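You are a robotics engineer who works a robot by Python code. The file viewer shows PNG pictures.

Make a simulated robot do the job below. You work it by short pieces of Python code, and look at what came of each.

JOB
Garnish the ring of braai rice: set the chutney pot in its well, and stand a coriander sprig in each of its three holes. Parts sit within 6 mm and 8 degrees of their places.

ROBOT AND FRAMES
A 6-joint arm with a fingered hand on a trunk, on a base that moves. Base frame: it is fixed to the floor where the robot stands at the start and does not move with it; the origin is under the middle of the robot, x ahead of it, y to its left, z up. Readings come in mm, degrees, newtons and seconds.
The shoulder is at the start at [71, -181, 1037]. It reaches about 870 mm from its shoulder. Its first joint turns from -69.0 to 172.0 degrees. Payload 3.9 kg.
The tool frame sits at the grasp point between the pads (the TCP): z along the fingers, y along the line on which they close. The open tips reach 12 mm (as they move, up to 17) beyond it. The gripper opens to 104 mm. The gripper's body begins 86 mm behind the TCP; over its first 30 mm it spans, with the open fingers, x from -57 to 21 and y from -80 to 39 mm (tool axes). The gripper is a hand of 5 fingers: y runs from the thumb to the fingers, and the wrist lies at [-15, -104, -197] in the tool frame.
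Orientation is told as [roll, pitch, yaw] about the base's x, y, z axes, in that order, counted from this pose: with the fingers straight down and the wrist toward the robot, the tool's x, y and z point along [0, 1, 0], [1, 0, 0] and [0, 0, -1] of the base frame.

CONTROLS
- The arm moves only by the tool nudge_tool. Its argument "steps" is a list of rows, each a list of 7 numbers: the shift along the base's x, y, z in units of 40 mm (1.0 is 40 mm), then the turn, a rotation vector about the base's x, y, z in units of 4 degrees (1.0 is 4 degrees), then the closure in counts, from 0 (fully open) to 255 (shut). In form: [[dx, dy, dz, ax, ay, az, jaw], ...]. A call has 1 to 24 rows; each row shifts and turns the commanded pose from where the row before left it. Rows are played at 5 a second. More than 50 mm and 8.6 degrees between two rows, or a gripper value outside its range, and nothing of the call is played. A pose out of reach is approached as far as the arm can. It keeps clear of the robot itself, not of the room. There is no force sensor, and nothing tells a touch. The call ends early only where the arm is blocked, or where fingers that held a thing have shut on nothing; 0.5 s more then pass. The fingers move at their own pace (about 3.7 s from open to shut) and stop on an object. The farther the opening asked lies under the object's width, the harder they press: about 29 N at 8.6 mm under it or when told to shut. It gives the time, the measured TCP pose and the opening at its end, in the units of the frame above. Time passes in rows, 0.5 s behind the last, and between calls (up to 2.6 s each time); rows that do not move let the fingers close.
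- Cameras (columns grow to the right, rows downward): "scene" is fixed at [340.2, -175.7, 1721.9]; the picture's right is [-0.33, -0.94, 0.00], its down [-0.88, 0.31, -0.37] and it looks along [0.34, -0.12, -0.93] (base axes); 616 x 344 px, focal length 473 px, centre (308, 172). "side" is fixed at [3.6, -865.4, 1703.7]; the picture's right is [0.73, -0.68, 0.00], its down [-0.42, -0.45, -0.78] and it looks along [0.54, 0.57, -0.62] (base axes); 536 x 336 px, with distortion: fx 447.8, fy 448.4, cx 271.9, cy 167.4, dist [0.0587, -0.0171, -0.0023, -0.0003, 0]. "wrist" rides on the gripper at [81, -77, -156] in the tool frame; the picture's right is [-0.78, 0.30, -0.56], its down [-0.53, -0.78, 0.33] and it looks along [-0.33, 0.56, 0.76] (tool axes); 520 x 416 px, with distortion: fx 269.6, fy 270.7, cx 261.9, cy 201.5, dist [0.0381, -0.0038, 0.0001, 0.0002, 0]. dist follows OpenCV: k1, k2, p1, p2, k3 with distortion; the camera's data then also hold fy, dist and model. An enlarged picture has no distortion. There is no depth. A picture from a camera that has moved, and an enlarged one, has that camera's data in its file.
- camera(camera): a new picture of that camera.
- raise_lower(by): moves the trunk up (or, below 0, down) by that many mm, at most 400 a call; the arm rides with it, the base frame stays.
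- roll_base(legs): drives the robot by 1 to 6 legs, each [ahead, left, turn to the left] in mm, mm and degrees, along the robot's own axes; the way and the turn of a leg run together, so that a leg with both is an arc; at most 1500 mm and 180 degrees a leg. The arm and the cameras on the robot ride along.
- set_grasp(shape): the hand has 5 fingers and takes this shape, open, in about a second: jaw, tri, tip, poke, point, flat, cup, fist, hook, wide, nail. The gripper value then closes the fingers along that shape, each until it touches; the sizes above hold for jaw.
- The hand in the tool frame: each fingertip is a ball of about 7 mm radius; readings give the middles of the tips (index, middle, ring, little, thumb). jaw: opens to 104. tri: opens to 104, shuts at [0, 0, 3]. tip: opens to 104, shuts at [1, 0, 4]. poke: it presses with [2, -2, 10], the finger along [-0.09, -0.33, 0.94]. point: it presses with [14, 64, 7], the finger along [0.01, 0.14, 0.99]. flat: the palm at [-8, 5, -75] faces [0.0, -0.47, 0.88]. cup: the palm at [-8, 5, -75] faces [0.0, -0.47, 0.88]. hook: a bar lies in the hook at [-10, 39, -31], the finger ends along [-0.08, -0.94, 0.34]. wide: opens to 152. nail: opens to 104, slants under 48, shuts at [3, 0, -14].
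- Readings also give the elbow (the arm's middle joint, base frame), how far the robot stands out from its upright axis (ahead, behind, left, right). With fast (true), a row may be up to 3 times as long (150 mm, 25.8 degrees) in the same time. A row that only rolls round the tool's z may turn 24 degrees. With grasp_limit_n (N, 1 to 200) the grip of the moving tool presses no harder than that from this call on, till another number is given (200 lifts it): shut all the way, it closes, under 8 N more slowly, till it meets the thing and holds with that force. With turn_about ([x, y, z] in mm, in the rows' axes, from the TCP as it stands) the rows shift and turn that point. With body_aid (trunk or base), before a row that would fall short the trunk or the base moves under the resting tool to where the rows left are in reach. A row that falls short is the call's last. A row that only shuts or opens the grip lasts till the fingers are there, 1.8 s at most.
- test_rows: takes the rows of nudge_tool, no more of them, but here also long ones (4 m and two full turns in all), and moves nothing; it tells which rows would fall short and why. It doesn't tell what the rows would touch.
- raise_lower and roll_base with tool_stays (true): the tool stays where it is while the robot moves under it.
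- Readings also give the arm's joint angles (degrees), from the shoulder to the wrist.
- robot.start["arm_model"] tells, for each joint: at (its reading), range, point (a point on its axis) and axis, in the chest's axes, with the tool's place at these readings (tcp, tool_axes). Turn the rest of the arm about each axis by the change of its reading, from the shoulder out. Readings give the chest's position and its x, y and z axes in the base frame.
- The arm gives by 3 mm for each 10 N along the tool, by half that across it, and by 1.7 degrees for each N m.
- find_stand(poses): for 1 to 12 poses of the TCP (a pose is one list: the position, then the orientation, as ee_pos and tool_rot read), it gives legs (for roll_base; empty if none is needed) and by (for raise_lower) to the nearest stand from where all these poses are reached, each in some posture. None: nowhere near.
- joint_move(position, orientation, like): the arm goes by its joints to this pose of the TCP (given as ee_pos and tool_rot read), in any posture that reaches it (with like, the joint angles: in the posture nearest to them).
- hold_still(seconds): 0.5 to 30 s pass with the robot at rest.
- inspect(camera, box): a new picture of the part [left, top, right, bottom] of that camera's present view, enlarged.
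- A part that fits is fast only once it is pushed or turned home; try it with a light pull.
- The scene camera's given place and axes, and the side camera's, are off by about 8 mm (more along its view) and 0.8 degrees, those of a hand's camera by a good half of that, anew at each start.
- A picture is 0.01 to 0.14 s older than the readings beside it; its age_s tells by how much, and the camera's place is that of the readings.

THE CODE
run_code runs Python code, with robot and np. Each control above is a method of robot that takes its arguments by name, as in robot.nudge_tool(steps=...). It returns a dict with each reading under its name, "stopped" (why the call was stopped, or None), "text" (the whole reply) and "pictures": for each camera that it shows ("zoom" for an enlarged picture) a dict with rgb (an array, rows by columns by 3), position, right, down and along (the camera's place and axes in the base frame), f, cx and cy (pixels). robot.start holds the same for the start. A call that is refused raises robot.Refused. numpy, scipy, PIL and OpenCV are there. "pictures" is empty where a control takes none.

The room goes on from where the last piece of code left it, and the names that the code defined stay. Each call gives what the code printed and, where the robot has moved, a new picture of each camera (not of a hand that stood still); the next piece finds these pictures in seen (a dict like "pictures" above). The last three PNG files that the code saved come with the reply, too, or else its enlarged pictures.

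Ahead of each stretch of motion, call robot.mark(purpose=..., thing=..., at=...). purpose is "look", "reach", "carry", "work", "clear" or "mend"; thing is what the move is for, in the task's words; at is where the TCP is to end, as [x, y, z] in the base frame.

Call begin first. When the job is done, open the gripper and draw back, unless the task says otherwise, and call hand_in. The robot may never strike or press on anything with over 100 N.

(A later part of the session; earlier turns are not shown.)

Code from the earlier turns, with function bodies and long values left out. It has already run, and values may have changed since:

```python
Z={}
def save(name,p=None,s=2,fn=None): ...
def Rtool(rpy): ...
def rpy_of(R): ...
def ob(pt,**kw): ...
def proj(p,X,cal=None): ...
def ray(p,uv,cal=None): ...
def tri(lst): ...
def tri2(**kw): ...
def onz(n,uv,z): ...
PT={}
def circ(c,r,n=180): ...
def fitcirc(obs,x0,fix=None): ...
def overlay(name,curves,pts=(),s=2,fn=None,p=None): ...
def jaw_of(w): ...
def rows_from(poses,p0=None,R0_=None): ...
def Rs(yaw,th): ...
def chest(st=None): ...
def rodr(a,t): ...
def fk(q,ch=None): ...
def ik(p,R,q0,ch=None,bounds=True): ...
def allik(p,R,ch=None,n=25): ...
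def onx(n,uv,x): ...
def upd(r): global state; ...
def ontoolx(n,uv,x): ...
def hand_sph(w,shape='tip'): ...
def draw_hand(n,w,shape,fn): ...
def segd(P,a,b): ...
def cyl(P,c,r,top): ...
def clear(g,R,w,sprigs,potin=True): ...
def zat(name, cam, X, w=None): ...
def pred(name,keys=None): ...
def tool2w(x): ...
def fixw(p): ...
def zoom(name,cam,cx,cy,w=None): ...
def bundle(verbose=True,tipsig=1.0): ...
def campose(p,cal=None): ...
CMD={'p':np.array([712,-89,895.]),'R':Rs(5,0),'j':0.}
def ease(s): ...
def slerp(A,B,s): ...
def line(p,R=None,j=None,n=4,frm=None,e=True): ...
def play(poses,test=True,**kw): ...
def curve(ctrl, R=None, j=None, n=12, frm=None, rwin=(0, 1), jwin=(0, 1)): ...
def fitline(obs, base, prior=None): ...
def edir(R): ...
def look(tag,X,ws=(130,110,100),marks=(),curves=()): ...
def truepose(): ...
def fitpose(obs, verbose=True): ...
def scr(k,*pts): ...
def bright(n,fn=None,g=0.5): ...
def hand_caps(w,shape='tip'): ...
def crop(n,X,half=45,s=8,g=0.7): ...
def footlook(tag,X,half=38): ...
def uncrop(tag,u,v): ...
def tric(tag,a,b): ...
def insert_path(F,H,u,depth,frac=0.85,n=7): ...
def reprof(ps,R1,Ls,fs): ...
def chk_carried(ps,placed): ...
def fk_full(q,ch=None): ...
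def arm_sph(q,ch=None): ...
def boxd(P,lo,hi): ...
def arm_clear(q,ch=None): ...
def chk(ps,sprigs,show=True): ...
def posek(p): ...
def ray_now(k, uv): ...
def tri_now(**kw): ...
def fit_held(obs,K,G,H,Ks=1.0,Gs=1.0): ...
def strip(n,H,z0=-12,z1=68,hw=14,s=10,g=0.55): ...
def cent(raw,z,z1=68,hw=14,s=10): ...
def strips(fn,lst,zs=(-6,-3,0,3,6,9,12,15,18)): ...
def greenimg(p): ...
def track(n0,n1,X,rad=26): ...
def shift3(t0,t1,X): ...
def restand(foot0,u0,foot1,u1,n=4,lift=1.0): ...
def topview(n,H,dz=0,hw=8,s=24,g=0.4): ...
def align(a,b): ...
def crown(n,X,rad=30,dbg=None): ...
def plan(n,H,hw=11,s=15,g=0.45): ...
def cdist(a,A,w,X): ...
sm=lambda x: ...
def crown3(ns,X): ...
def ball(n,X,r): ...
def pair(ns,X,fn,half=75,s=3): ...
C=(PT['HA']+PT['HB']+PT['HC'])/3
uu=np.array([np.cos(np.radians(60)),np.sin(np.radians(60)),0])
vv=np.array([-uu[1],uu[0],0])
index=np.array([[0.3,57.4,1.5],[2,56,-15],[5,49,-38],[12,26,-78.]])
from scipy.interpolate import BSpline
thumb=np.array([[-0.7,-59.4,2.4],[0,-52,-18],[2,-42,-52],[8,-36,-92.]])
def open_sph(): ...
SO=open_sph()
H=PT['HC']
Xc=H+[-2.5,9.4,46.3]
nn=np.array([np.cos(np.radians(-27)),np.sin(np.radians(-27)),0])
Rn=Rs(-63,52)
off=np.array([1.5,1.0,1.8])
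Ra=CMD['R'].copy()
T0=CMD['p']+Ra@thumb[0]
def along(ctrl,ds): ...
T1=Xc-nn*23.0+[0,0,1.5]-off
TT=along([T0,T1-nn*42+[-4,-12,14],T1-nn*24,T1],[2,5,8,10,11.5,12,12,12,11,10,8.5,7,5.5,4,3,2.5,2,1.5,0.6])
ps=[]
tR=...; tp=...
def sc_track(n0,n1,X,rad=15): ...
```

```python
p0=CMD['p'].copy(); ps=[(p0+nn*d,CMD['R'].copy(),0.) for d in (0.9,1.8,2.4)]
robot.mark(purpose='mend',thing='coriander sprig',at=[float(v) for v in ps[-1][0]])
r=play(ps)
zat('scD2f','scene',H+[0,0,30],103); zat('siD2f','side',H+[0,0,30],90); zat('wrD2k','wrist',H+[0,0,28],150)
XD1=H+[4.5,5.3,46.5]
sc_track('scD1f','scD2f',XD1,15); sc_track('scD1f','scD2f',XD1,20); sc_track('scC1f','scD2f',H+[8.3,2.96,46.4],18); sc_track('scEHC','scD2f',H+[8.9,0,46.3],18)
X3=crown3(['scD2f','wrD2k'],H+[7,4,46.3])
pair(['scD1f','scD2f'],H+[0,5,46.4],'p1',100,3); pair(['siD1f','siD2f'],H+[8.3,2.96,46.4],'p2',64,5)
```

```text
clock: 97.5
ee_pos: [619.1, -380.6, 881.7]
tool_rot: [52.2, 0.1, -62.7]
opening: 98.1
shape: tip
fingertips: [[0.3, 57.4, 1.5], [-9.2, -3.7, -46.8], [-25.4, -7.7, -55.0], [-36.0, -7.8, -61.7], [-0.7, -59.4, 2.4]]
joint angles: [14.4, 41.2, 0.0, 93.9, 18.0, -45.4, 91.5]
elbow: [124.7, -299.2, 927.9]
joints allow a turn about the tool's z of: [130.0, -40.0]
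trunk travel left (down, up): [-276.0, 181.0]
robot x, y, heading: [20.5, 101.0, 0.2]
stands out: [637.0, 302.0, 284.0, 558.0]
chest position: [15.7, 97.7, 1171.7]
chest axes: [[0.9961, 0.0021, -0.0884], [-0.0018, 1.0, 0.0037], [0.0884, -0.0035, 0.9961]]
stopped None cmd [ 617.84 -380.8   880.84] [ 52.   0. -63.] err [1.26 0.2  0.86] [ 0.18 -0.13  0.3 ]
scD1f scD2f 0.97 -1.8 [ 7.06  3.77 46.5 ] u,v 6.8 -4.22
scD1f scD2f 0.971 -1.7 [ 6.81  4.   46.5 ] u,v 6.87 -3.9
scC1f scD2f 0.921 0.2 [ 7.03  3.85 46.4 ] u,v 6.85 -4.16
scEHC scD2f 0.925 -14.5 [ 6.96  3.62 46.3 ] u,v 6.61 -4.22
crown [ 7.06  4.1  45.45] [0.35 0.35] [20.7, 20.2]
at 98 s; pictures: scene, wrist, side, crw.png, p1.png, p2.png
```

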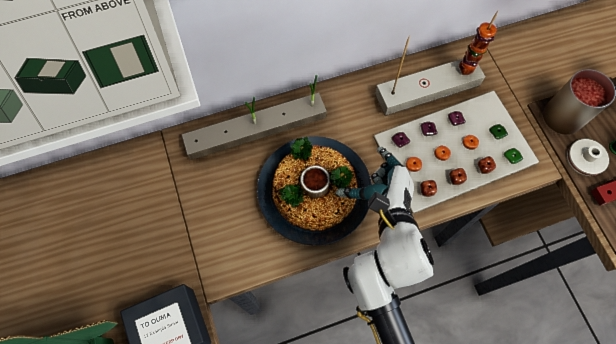

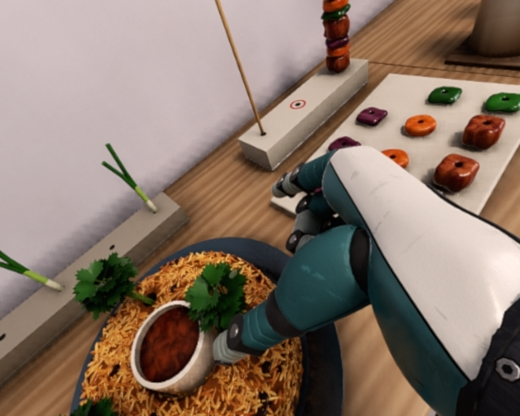

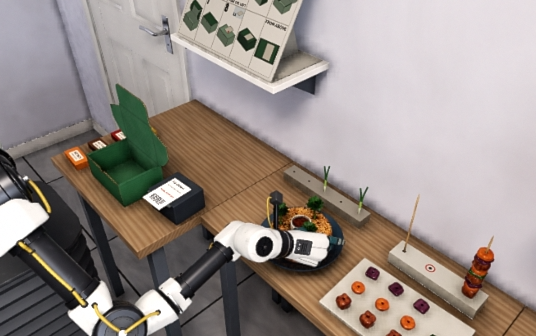

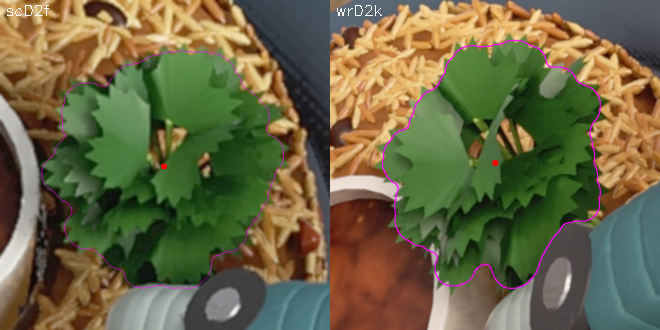

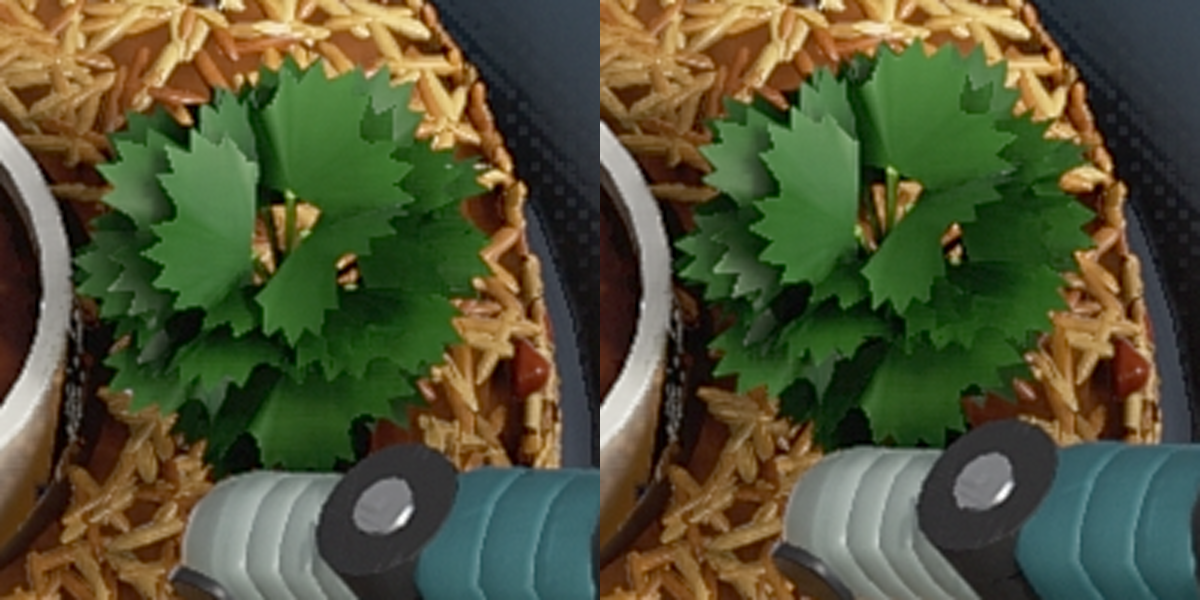

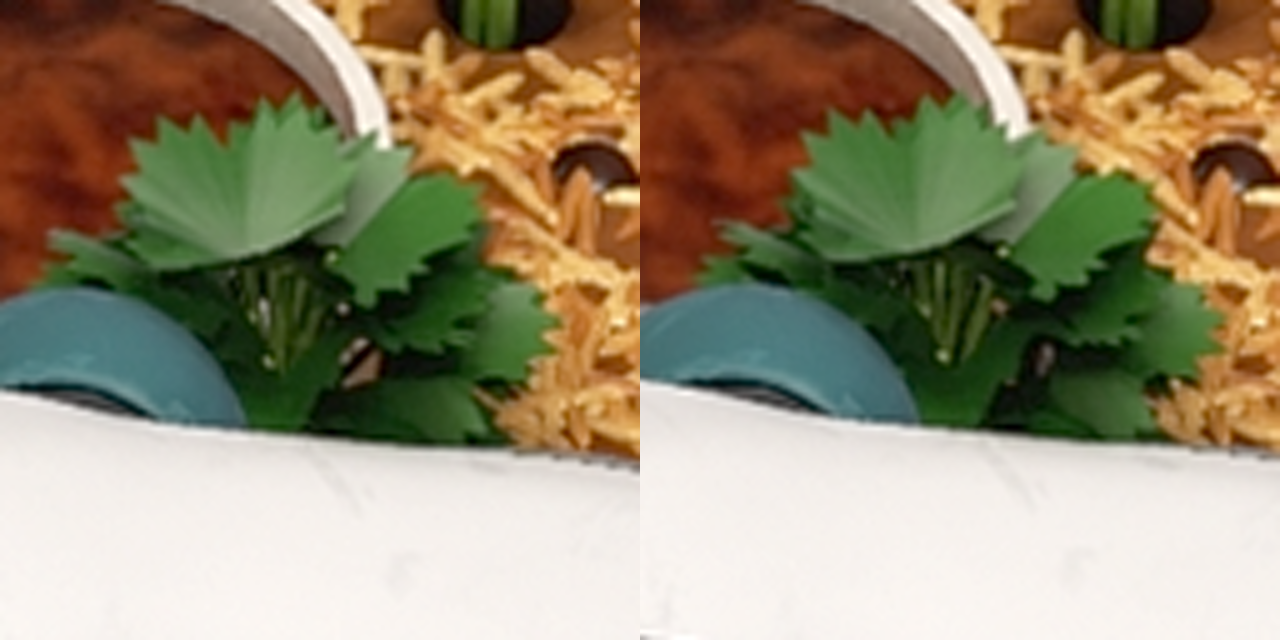

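```python
p0=CMD['p'].copy(); Rn=CMD['R'].copy(); e=edir(Rn); Xc=H+[7,3.8,46.3]
end=p0-nn*16-e*72+[0,0,66]
ps=curve([p0-nn*15,p0-nn*17-e*36+[0,0,22],end],n=11)
m=chk(ps,['HA','HB'],False); ds=[]
for p,R,j in [(p0,Rn,0)]+ps:
    P=p+off+SO[:,:3]@R.T; ds.append(round(float((np.linalg.norm(P-Xc,axis=1)-SO[:,3]).min()),1))
print(ds)
assert m>20 and all(np.diff(ds)>0)
robot.mark(purpose='clear',thing='coriander sprig',at=[float(v) for v in end])
r=play(ps)
zat('scGHC','scene',H+[0,0,30],103); zat('siGHC','side',H+[0,0,30],90); zat('wrGHC','wrist',H+[0,0,28],100)
sc_track('scD2f','scGHC',Xc,18)
zat('scG','scene',C+[0,0,20],190); zat('siG','side',C+[0,0,20],130); zat('wrG','wrist',C+[0,0,20],200)
for n in ('scG','siG','wrG'): save(n)
```

```text
min {'wall': 237, 'onion': 182, 'sprig': 52, 'rack': 159, 'ring': 36, 'pot': 34, 'Ltable': 270, 'table': 155, 'disp': 268}
[23.1, 25.7, 32.6, 42.0, 52.4, 63.7, 76.0, 88.3, 99.7, 109.1, 115.5, 117.8]
NOT PLAYED would fall short: row 8, 9, 10, 11 (row 8: the arm can't take that pose from this posture; short by 8.0 mm and 0.0 degrees; the last pose is in reach with the trunk moved by 50.0 mm; with body_aid the robot looks for a place from which the rows are in reach)
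fingertips at the last pose, as now bent (base frame): [[568.0, -457.0, 947.0], [500.0, -422.0, 970.0], [485.0, -426.0, 963.0], [473.0, -431.0, 958.0], [514.0, -352.0, 947.0]]
scD2f scGHC 0.999 -0.0 [ 7.   3.8 46.3] u,v 6.79 -4.16
at 98 s; pictures: scene, wrist, side, scG.png, siG.png, wrG.png
```

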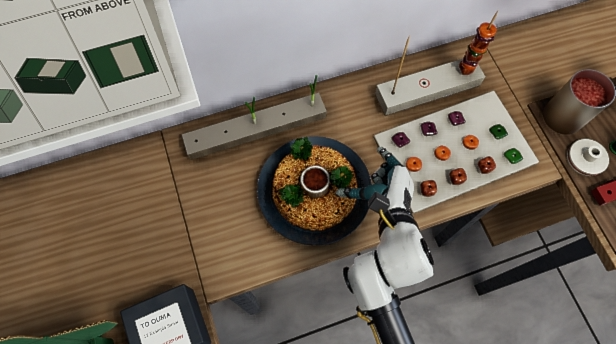

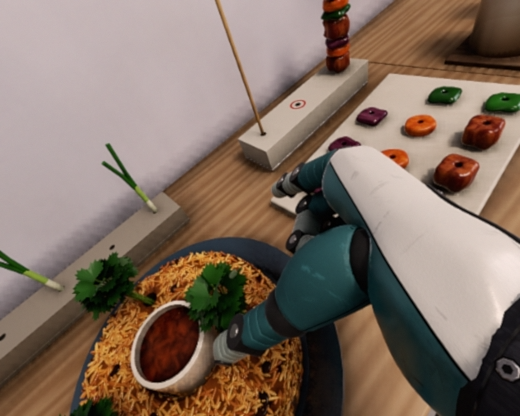

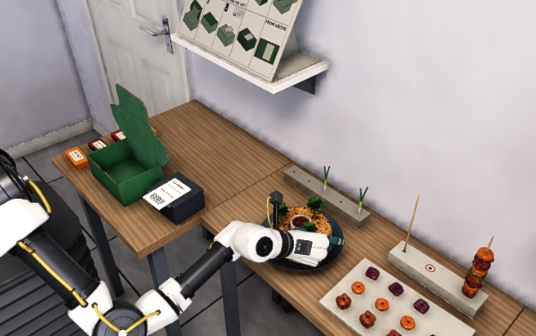

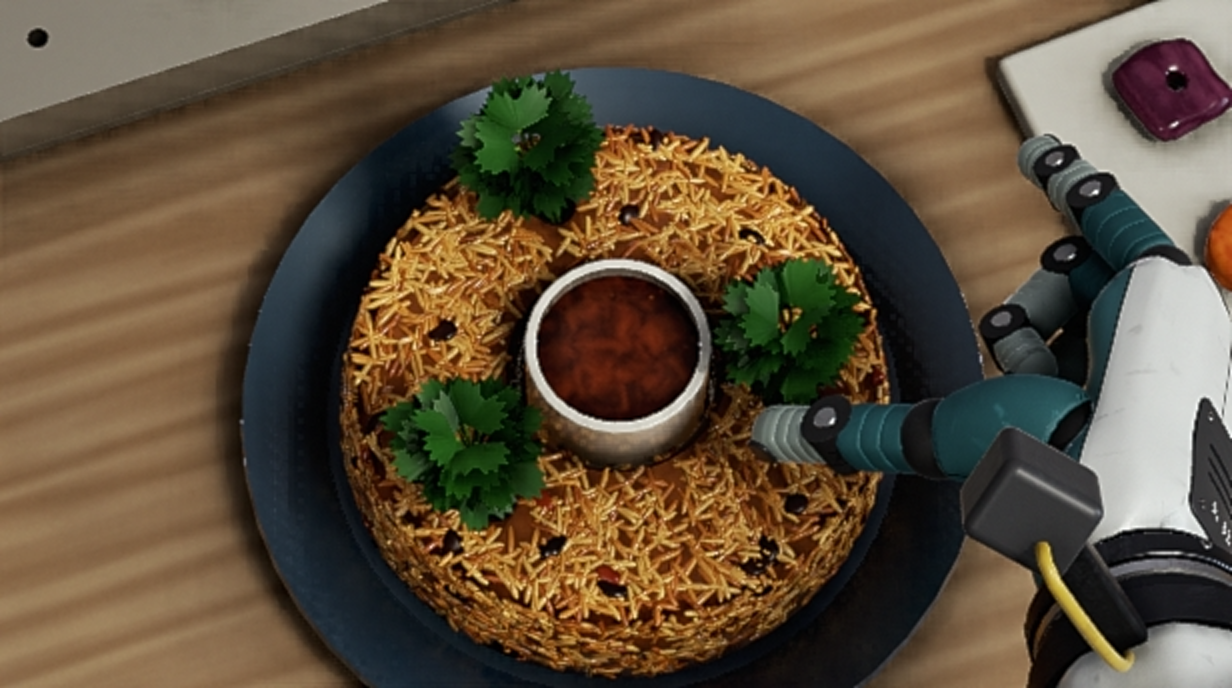

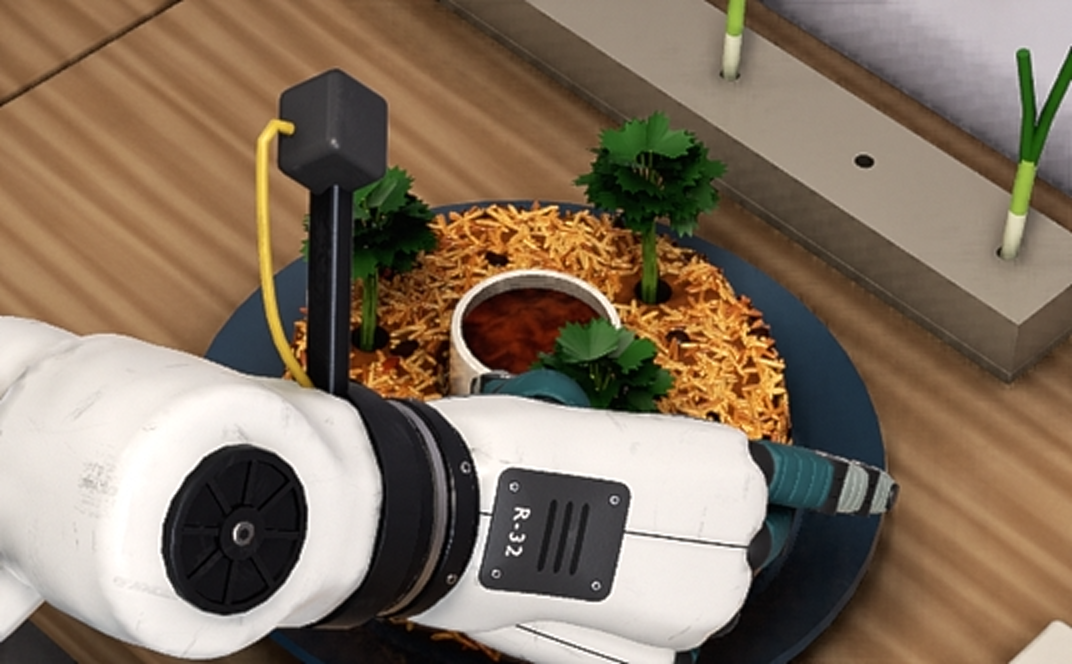

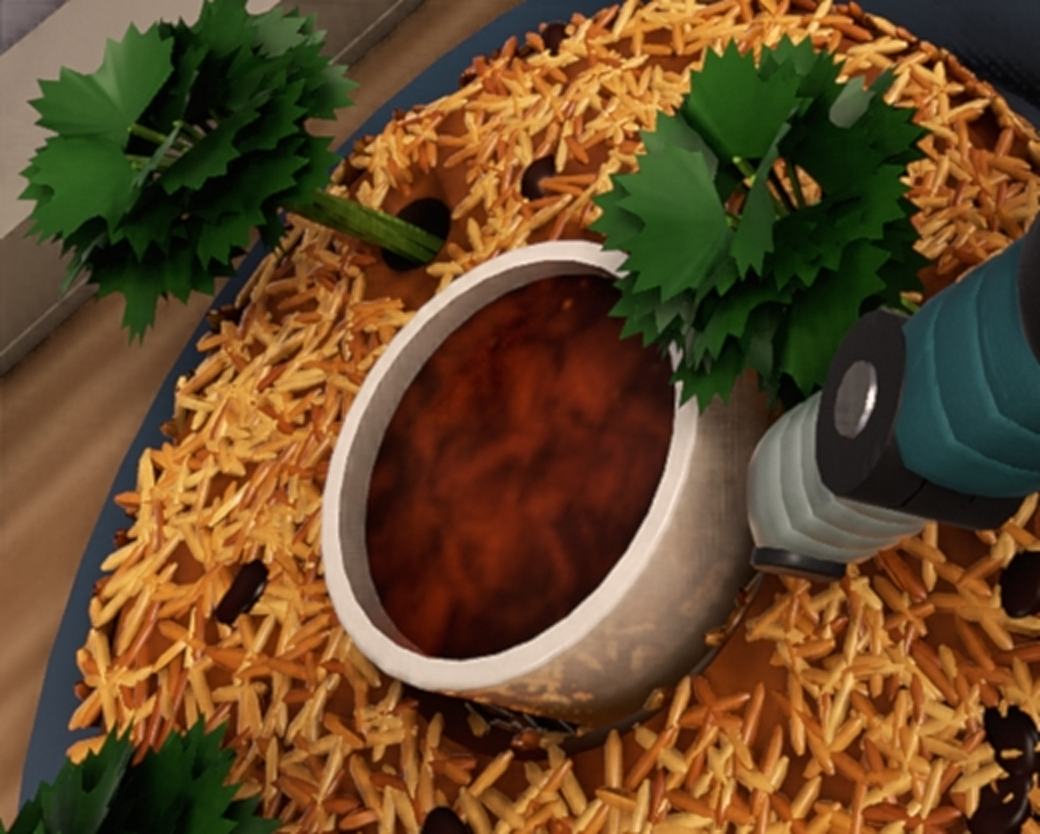

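```python
end=p0-nn*88+[0,0,60]
ps=curve([p0-nn*18,p0-nn*52+[0,0,16],end],R=Rs(-68,50),n=11,rwin=(0.25,1))
m=chk(ps,['HA','HB'],True); ds=[]; dB=[]
for p,R,j in [(p0,Rn,0)]+ps:
    P=p+off+SO[:,:3]@R.T; ds.append(round(float((np.linalg.norm(P-Xc,axis=1)-SO[:,3]).min()),1)); dB.append(round(float((np.linalg.norm(P-(PT['HB']+[3,5.5,46]),axis=1)-SO[:,3]).min())))
print(ds,dB)
assert m>20 and all(np.diff(ds)>0) and min(dB)>50
robot.mark(purpose='clear',thing='coriander sprig',at=[float(v) for v in end])
r=play(ps)
if r is not None:
    zat('scGHC','scene',H+[0,0,30],103); zat('siGHC','side',H+[0,0,30],90); zat('wrGHC','wrist',H+[0,0,28],100)
    sc_track('scD2f','scGHC',Xc,18)
    zat('scG','scene',C+[0,0,20],190); zat('siG','side',C+[0,0,20],130); zat('wrG','wrist',C+[0,0,20],200)
    for n in ('scG','siG','wrG'): save(n)
```

```text
[ 616. -380.  881.] 104 [237, 182, 52, 159, 36, 34, 270, 155, 268] [ 14.  41.  94.  18. -45.  92.] 0.0
[ 609. -376.  881.] 104 [243, 187, 51, 165, 37, 38, 271, 157, 267] [ 12.  42.  95.  17. -45.  94.] 0.0
[ 600. -372.  883.] 104 [253, 194, 50, 175, 39, 45, 275, 161, 266] [  9.  44.  98.  16. -45.  97.] 0.0
[ 589. -366.  888.] 104 [264, 202, 52, 187, 43, 54, 280, 169, 262] [  6.  45. 101.  15. -46. 101.] 0.0
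[ 578. -360.  895.] 104 [276, 212, 55, 201, 51, 66, 281, 179, 258] [  4.  48. 105.  13. -48. 105.] 0.0
[ 568. -355.  905.] 104 [287, 221, 60, 215, 62, 79, 281, 192, 256] [  1.  50. 109.  12. -50. 110.] 0.0
[ 559. -351.  916.] 104 [297, 230, 67, 228, 74, 92, 283, 204, 255] [ -1.  53. 112.  11. -52. 115.] 0.0
[ 551. -347.  925.] 104 [305, 238, 74, 240, 85, 104, 285, 216, 256] [ -4.  57. 115.  11. -54. 119.] 0.0
[ 545. -344.  933.] 104 [312, 245, 81, 250, 95, 113, 288, 226, 258] [ -6.  60. 117.  10. -55. 124.] 0.0
[ 541. -342.  939.] 104 [316, 250, 86, 256, 101, 120, 290, 233, 260] [ -8.  63. 118.  10. -55. 128.] 0.0
[ 539. -341.  941.] 104 [318, 251, 87, 258, 104, 122, 291, 235, 261] [ -9.  65. 119.  10. -55. 129.] 0.0
min {'wall': 237, 'onion': 182, 'sprig': 50, 'rack': 159, 'ring': 36, 'pot': 34, 'Ltable': 270, 'table': 155, 'disp': 255}
[23.1, 25.7, 32.8, 43.3, 55.8, 65.7, 67.6, 72.5, 79.1, 85.6, 90.3, 92.2] [80, 80, 79, 79, 80, 83, 88, 95, 102, 109, 113, 115]
clock: 100.8
ee_pos: [539.7, -341.1, 943.5]
tool_rot: [50.0, 0.4, -67.5]
opening: 98.1
shape: tip
fingertips: [[0.3, 57.4, 1.5], [-9.2, -3.7, -46.8], [-25.4, -7.7, -55.0], [-36.0, -7.8, -61.7], [-0.7, -59.4, 2.4]]
joint angles: [-8.4, 65.4, 0.0, 119.5, 10.6, -55.5, 129.2]
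elbow: [52.7, -379.6, 1029.0]
joints allow a turn about the tool's z of: [90.0, 0.0]
trunk travel left (down, up): [-276.0, 181.0]
robot x, y, heading: [20.5, 101.0, 0.2]
stands out: [554.0, 302.0, 284.0, 564.0]
chest position: [14.8, 97.3, 1170.7]
chest axes: [[0.9961, 0.0021, -0.0879], [-0.0017, 1.0, 0.0039], [0.0879, -0.0037, 0.9961]]
stopped None cmd [ 539.43 -340.85  940.84] [ 50.   0. -68.] err [ 0.27 -0.25  2.66] [0.37 0.15 0.5 ]
scD2f scGHC 0.99 -0.0 [ 7.02  3.76 46.3 ] u,v 6.76 -4.2
at 101 s; pictures: scene, wrist, side, scG.png, siG.png, wrG.png
```

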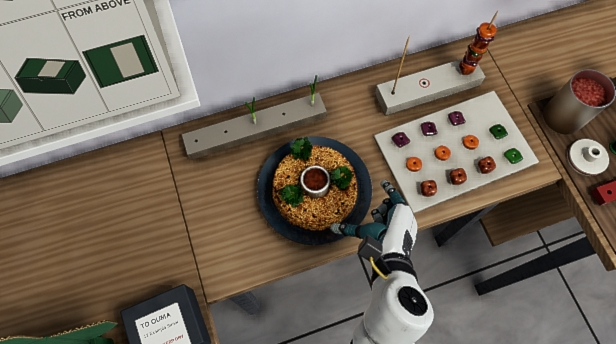

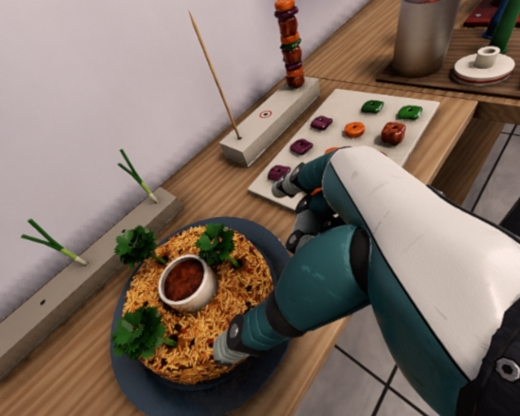

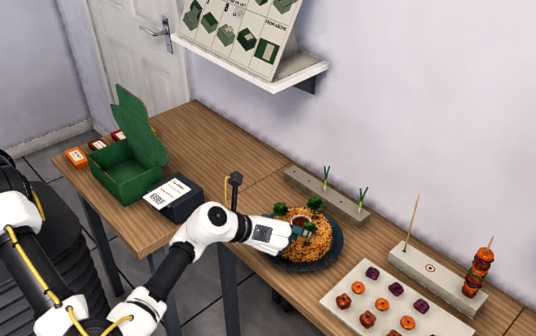

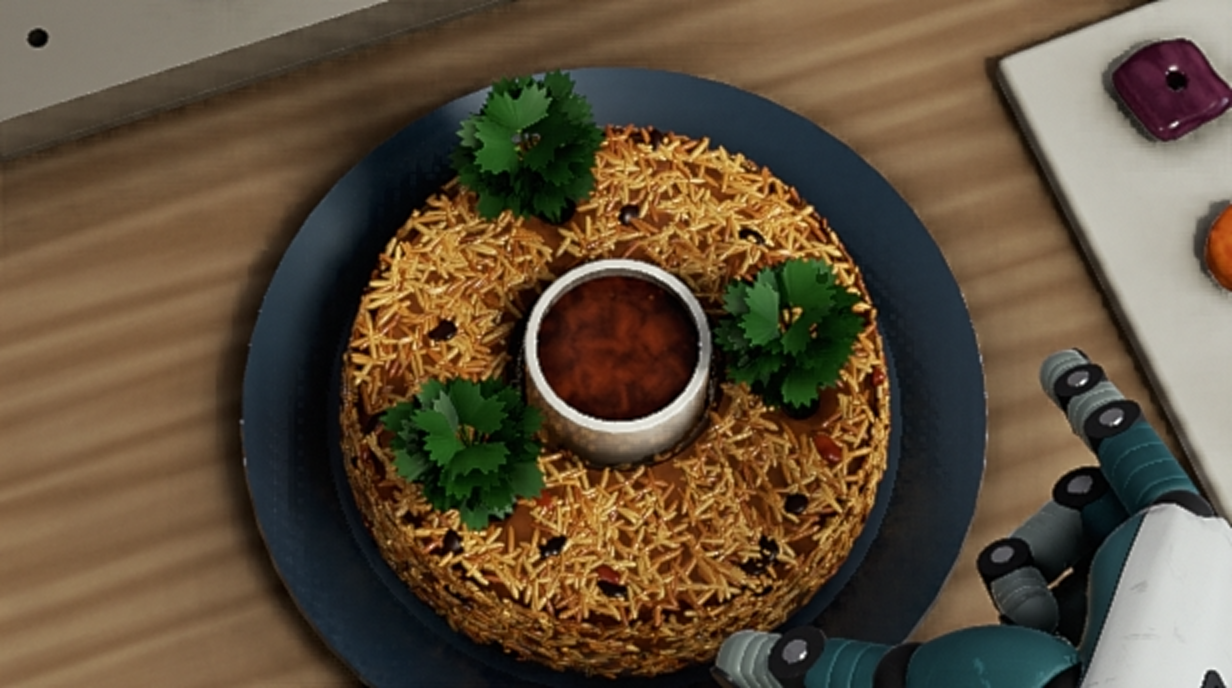

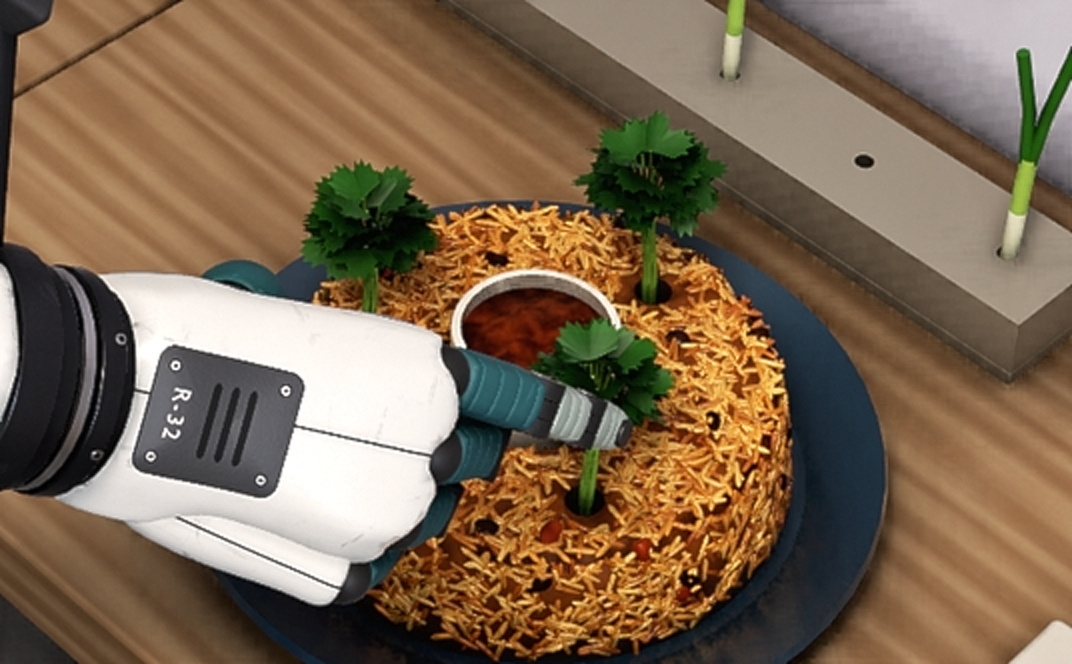

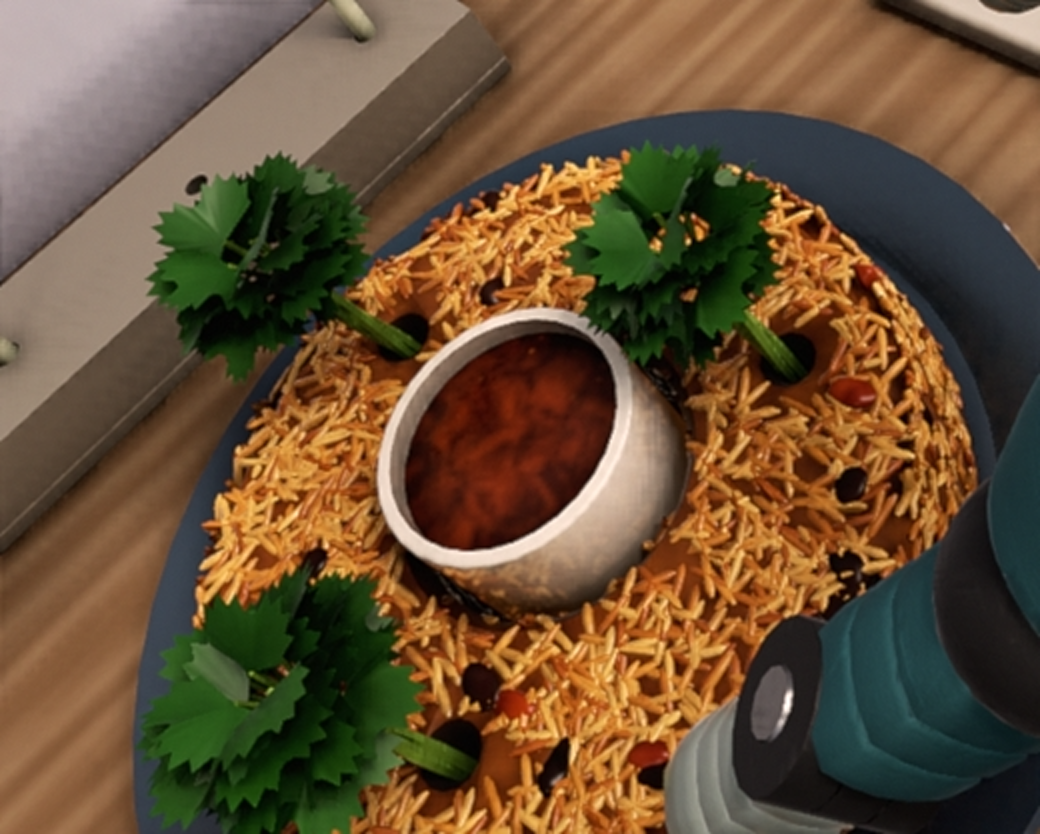

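```python
for h,X,ref in (('HA',[2.7,7.1,45.8],'scFHA'),('HB',[3.2,5.5,46.3],'scFHB'),('HC',[7.0,3.8,46.3],'scD2f')):
    zat('scZ'+h,'scene',PT[h]+[0,0,30],103); X=PT[h]+X
    uv,cc,ang=track(ref,'scZ'+h,X,18); c,d=ray(Z['scZ'+h],np.array(uv)/2); Y=c+d*(X[2]-c[2])/d[2]; D=Y-PT[h]
    print(h,'moved',(Y-X).round(2),'crown',D.round(1),'lean',round(np.degrees(np.arctan(np.hypot(*D[:2])/(D[2]+16.3))),1))
a=np.linspace(0,2*np.pi,90); rim=np.array([643.3,-296.5,853.3])+np.c_[27.5*np.cos(a),27.5*np.sin(a),0*a]
print('pot off centre',(np.array([643.3,-296.5])-C[:2]).round(1))
zat('scZp','scene',C+[0,0,20],103); zat('wrZp','wrist',C+[0,0,15],110); overlay('scZp',[rim]); overlay('wrZp',[rim])
```

```text
HA moved [0.06 0.   0.  ] crown [ 2.8  7.1 45.8] lean 7.0
HB moved [-0.01  0.07  0.  ] crown [ 3.2  5.6 46.3] lean 5.9
HC moved [ 0.02 -0.04  0.  ] crown [ 7.   3.8 46.3] lean 7.2
pot off centre [ 0.1 -0.8]
at 101 s; pictures: scZp_o.png, wrZp_o.png
```

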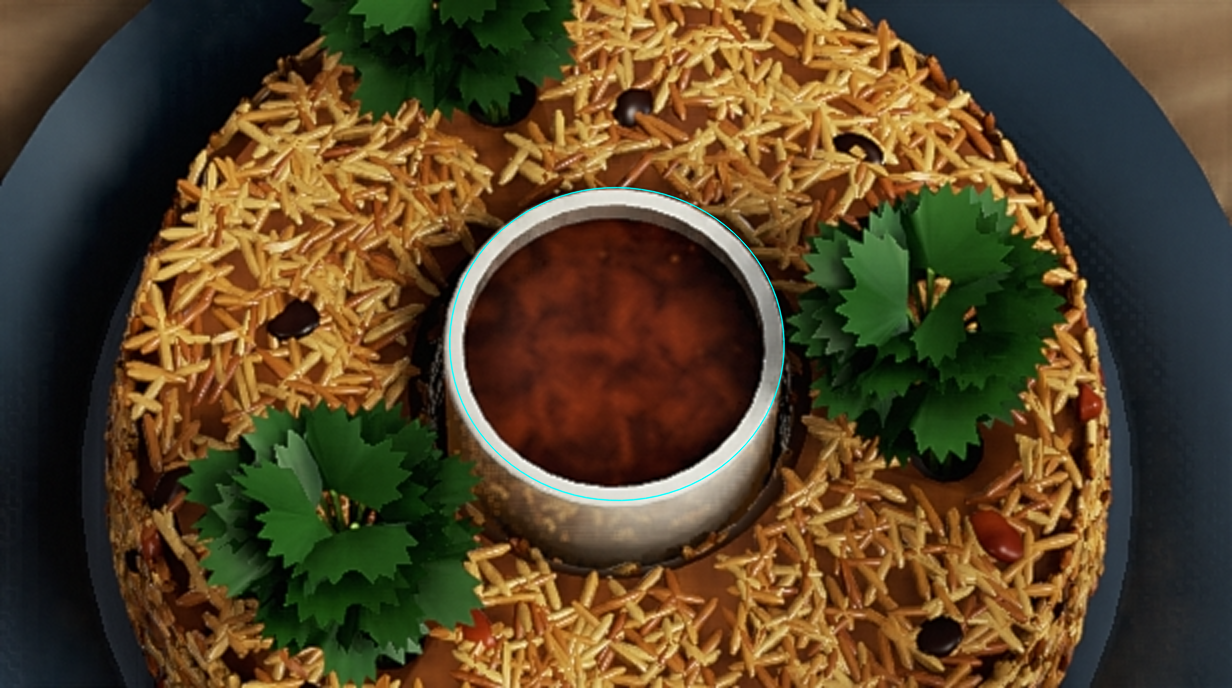

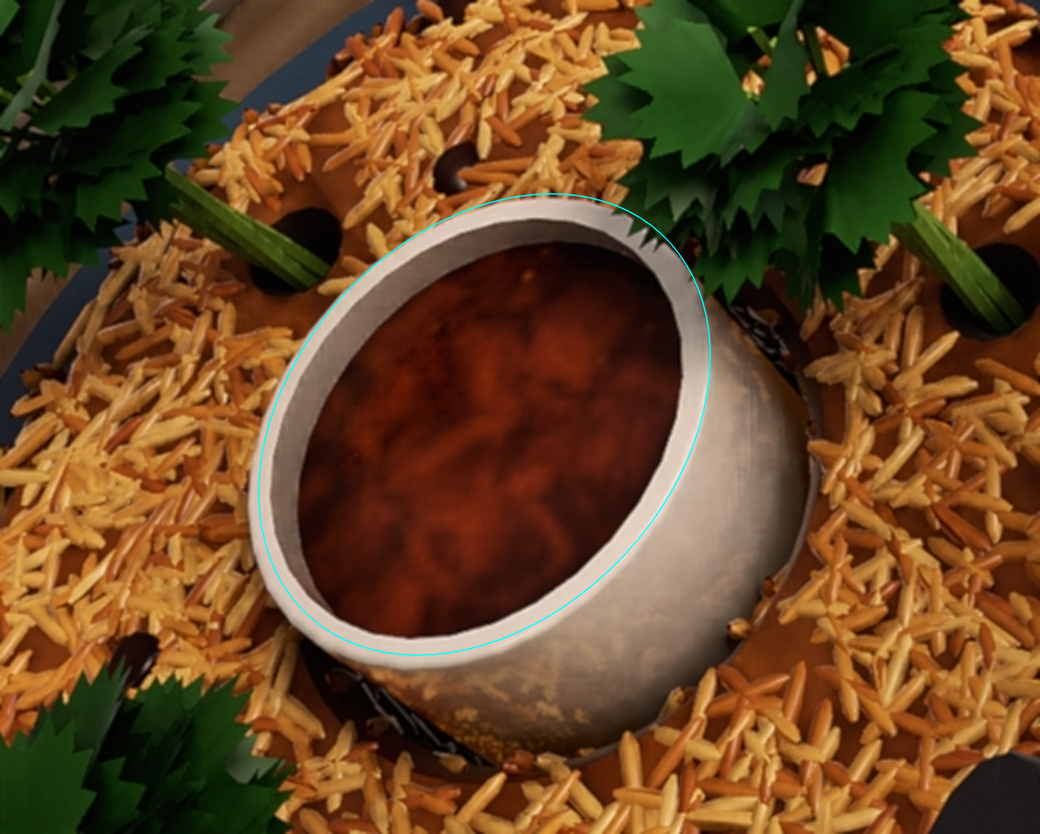

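Request:
hand_in()

```text
Handed in.
```

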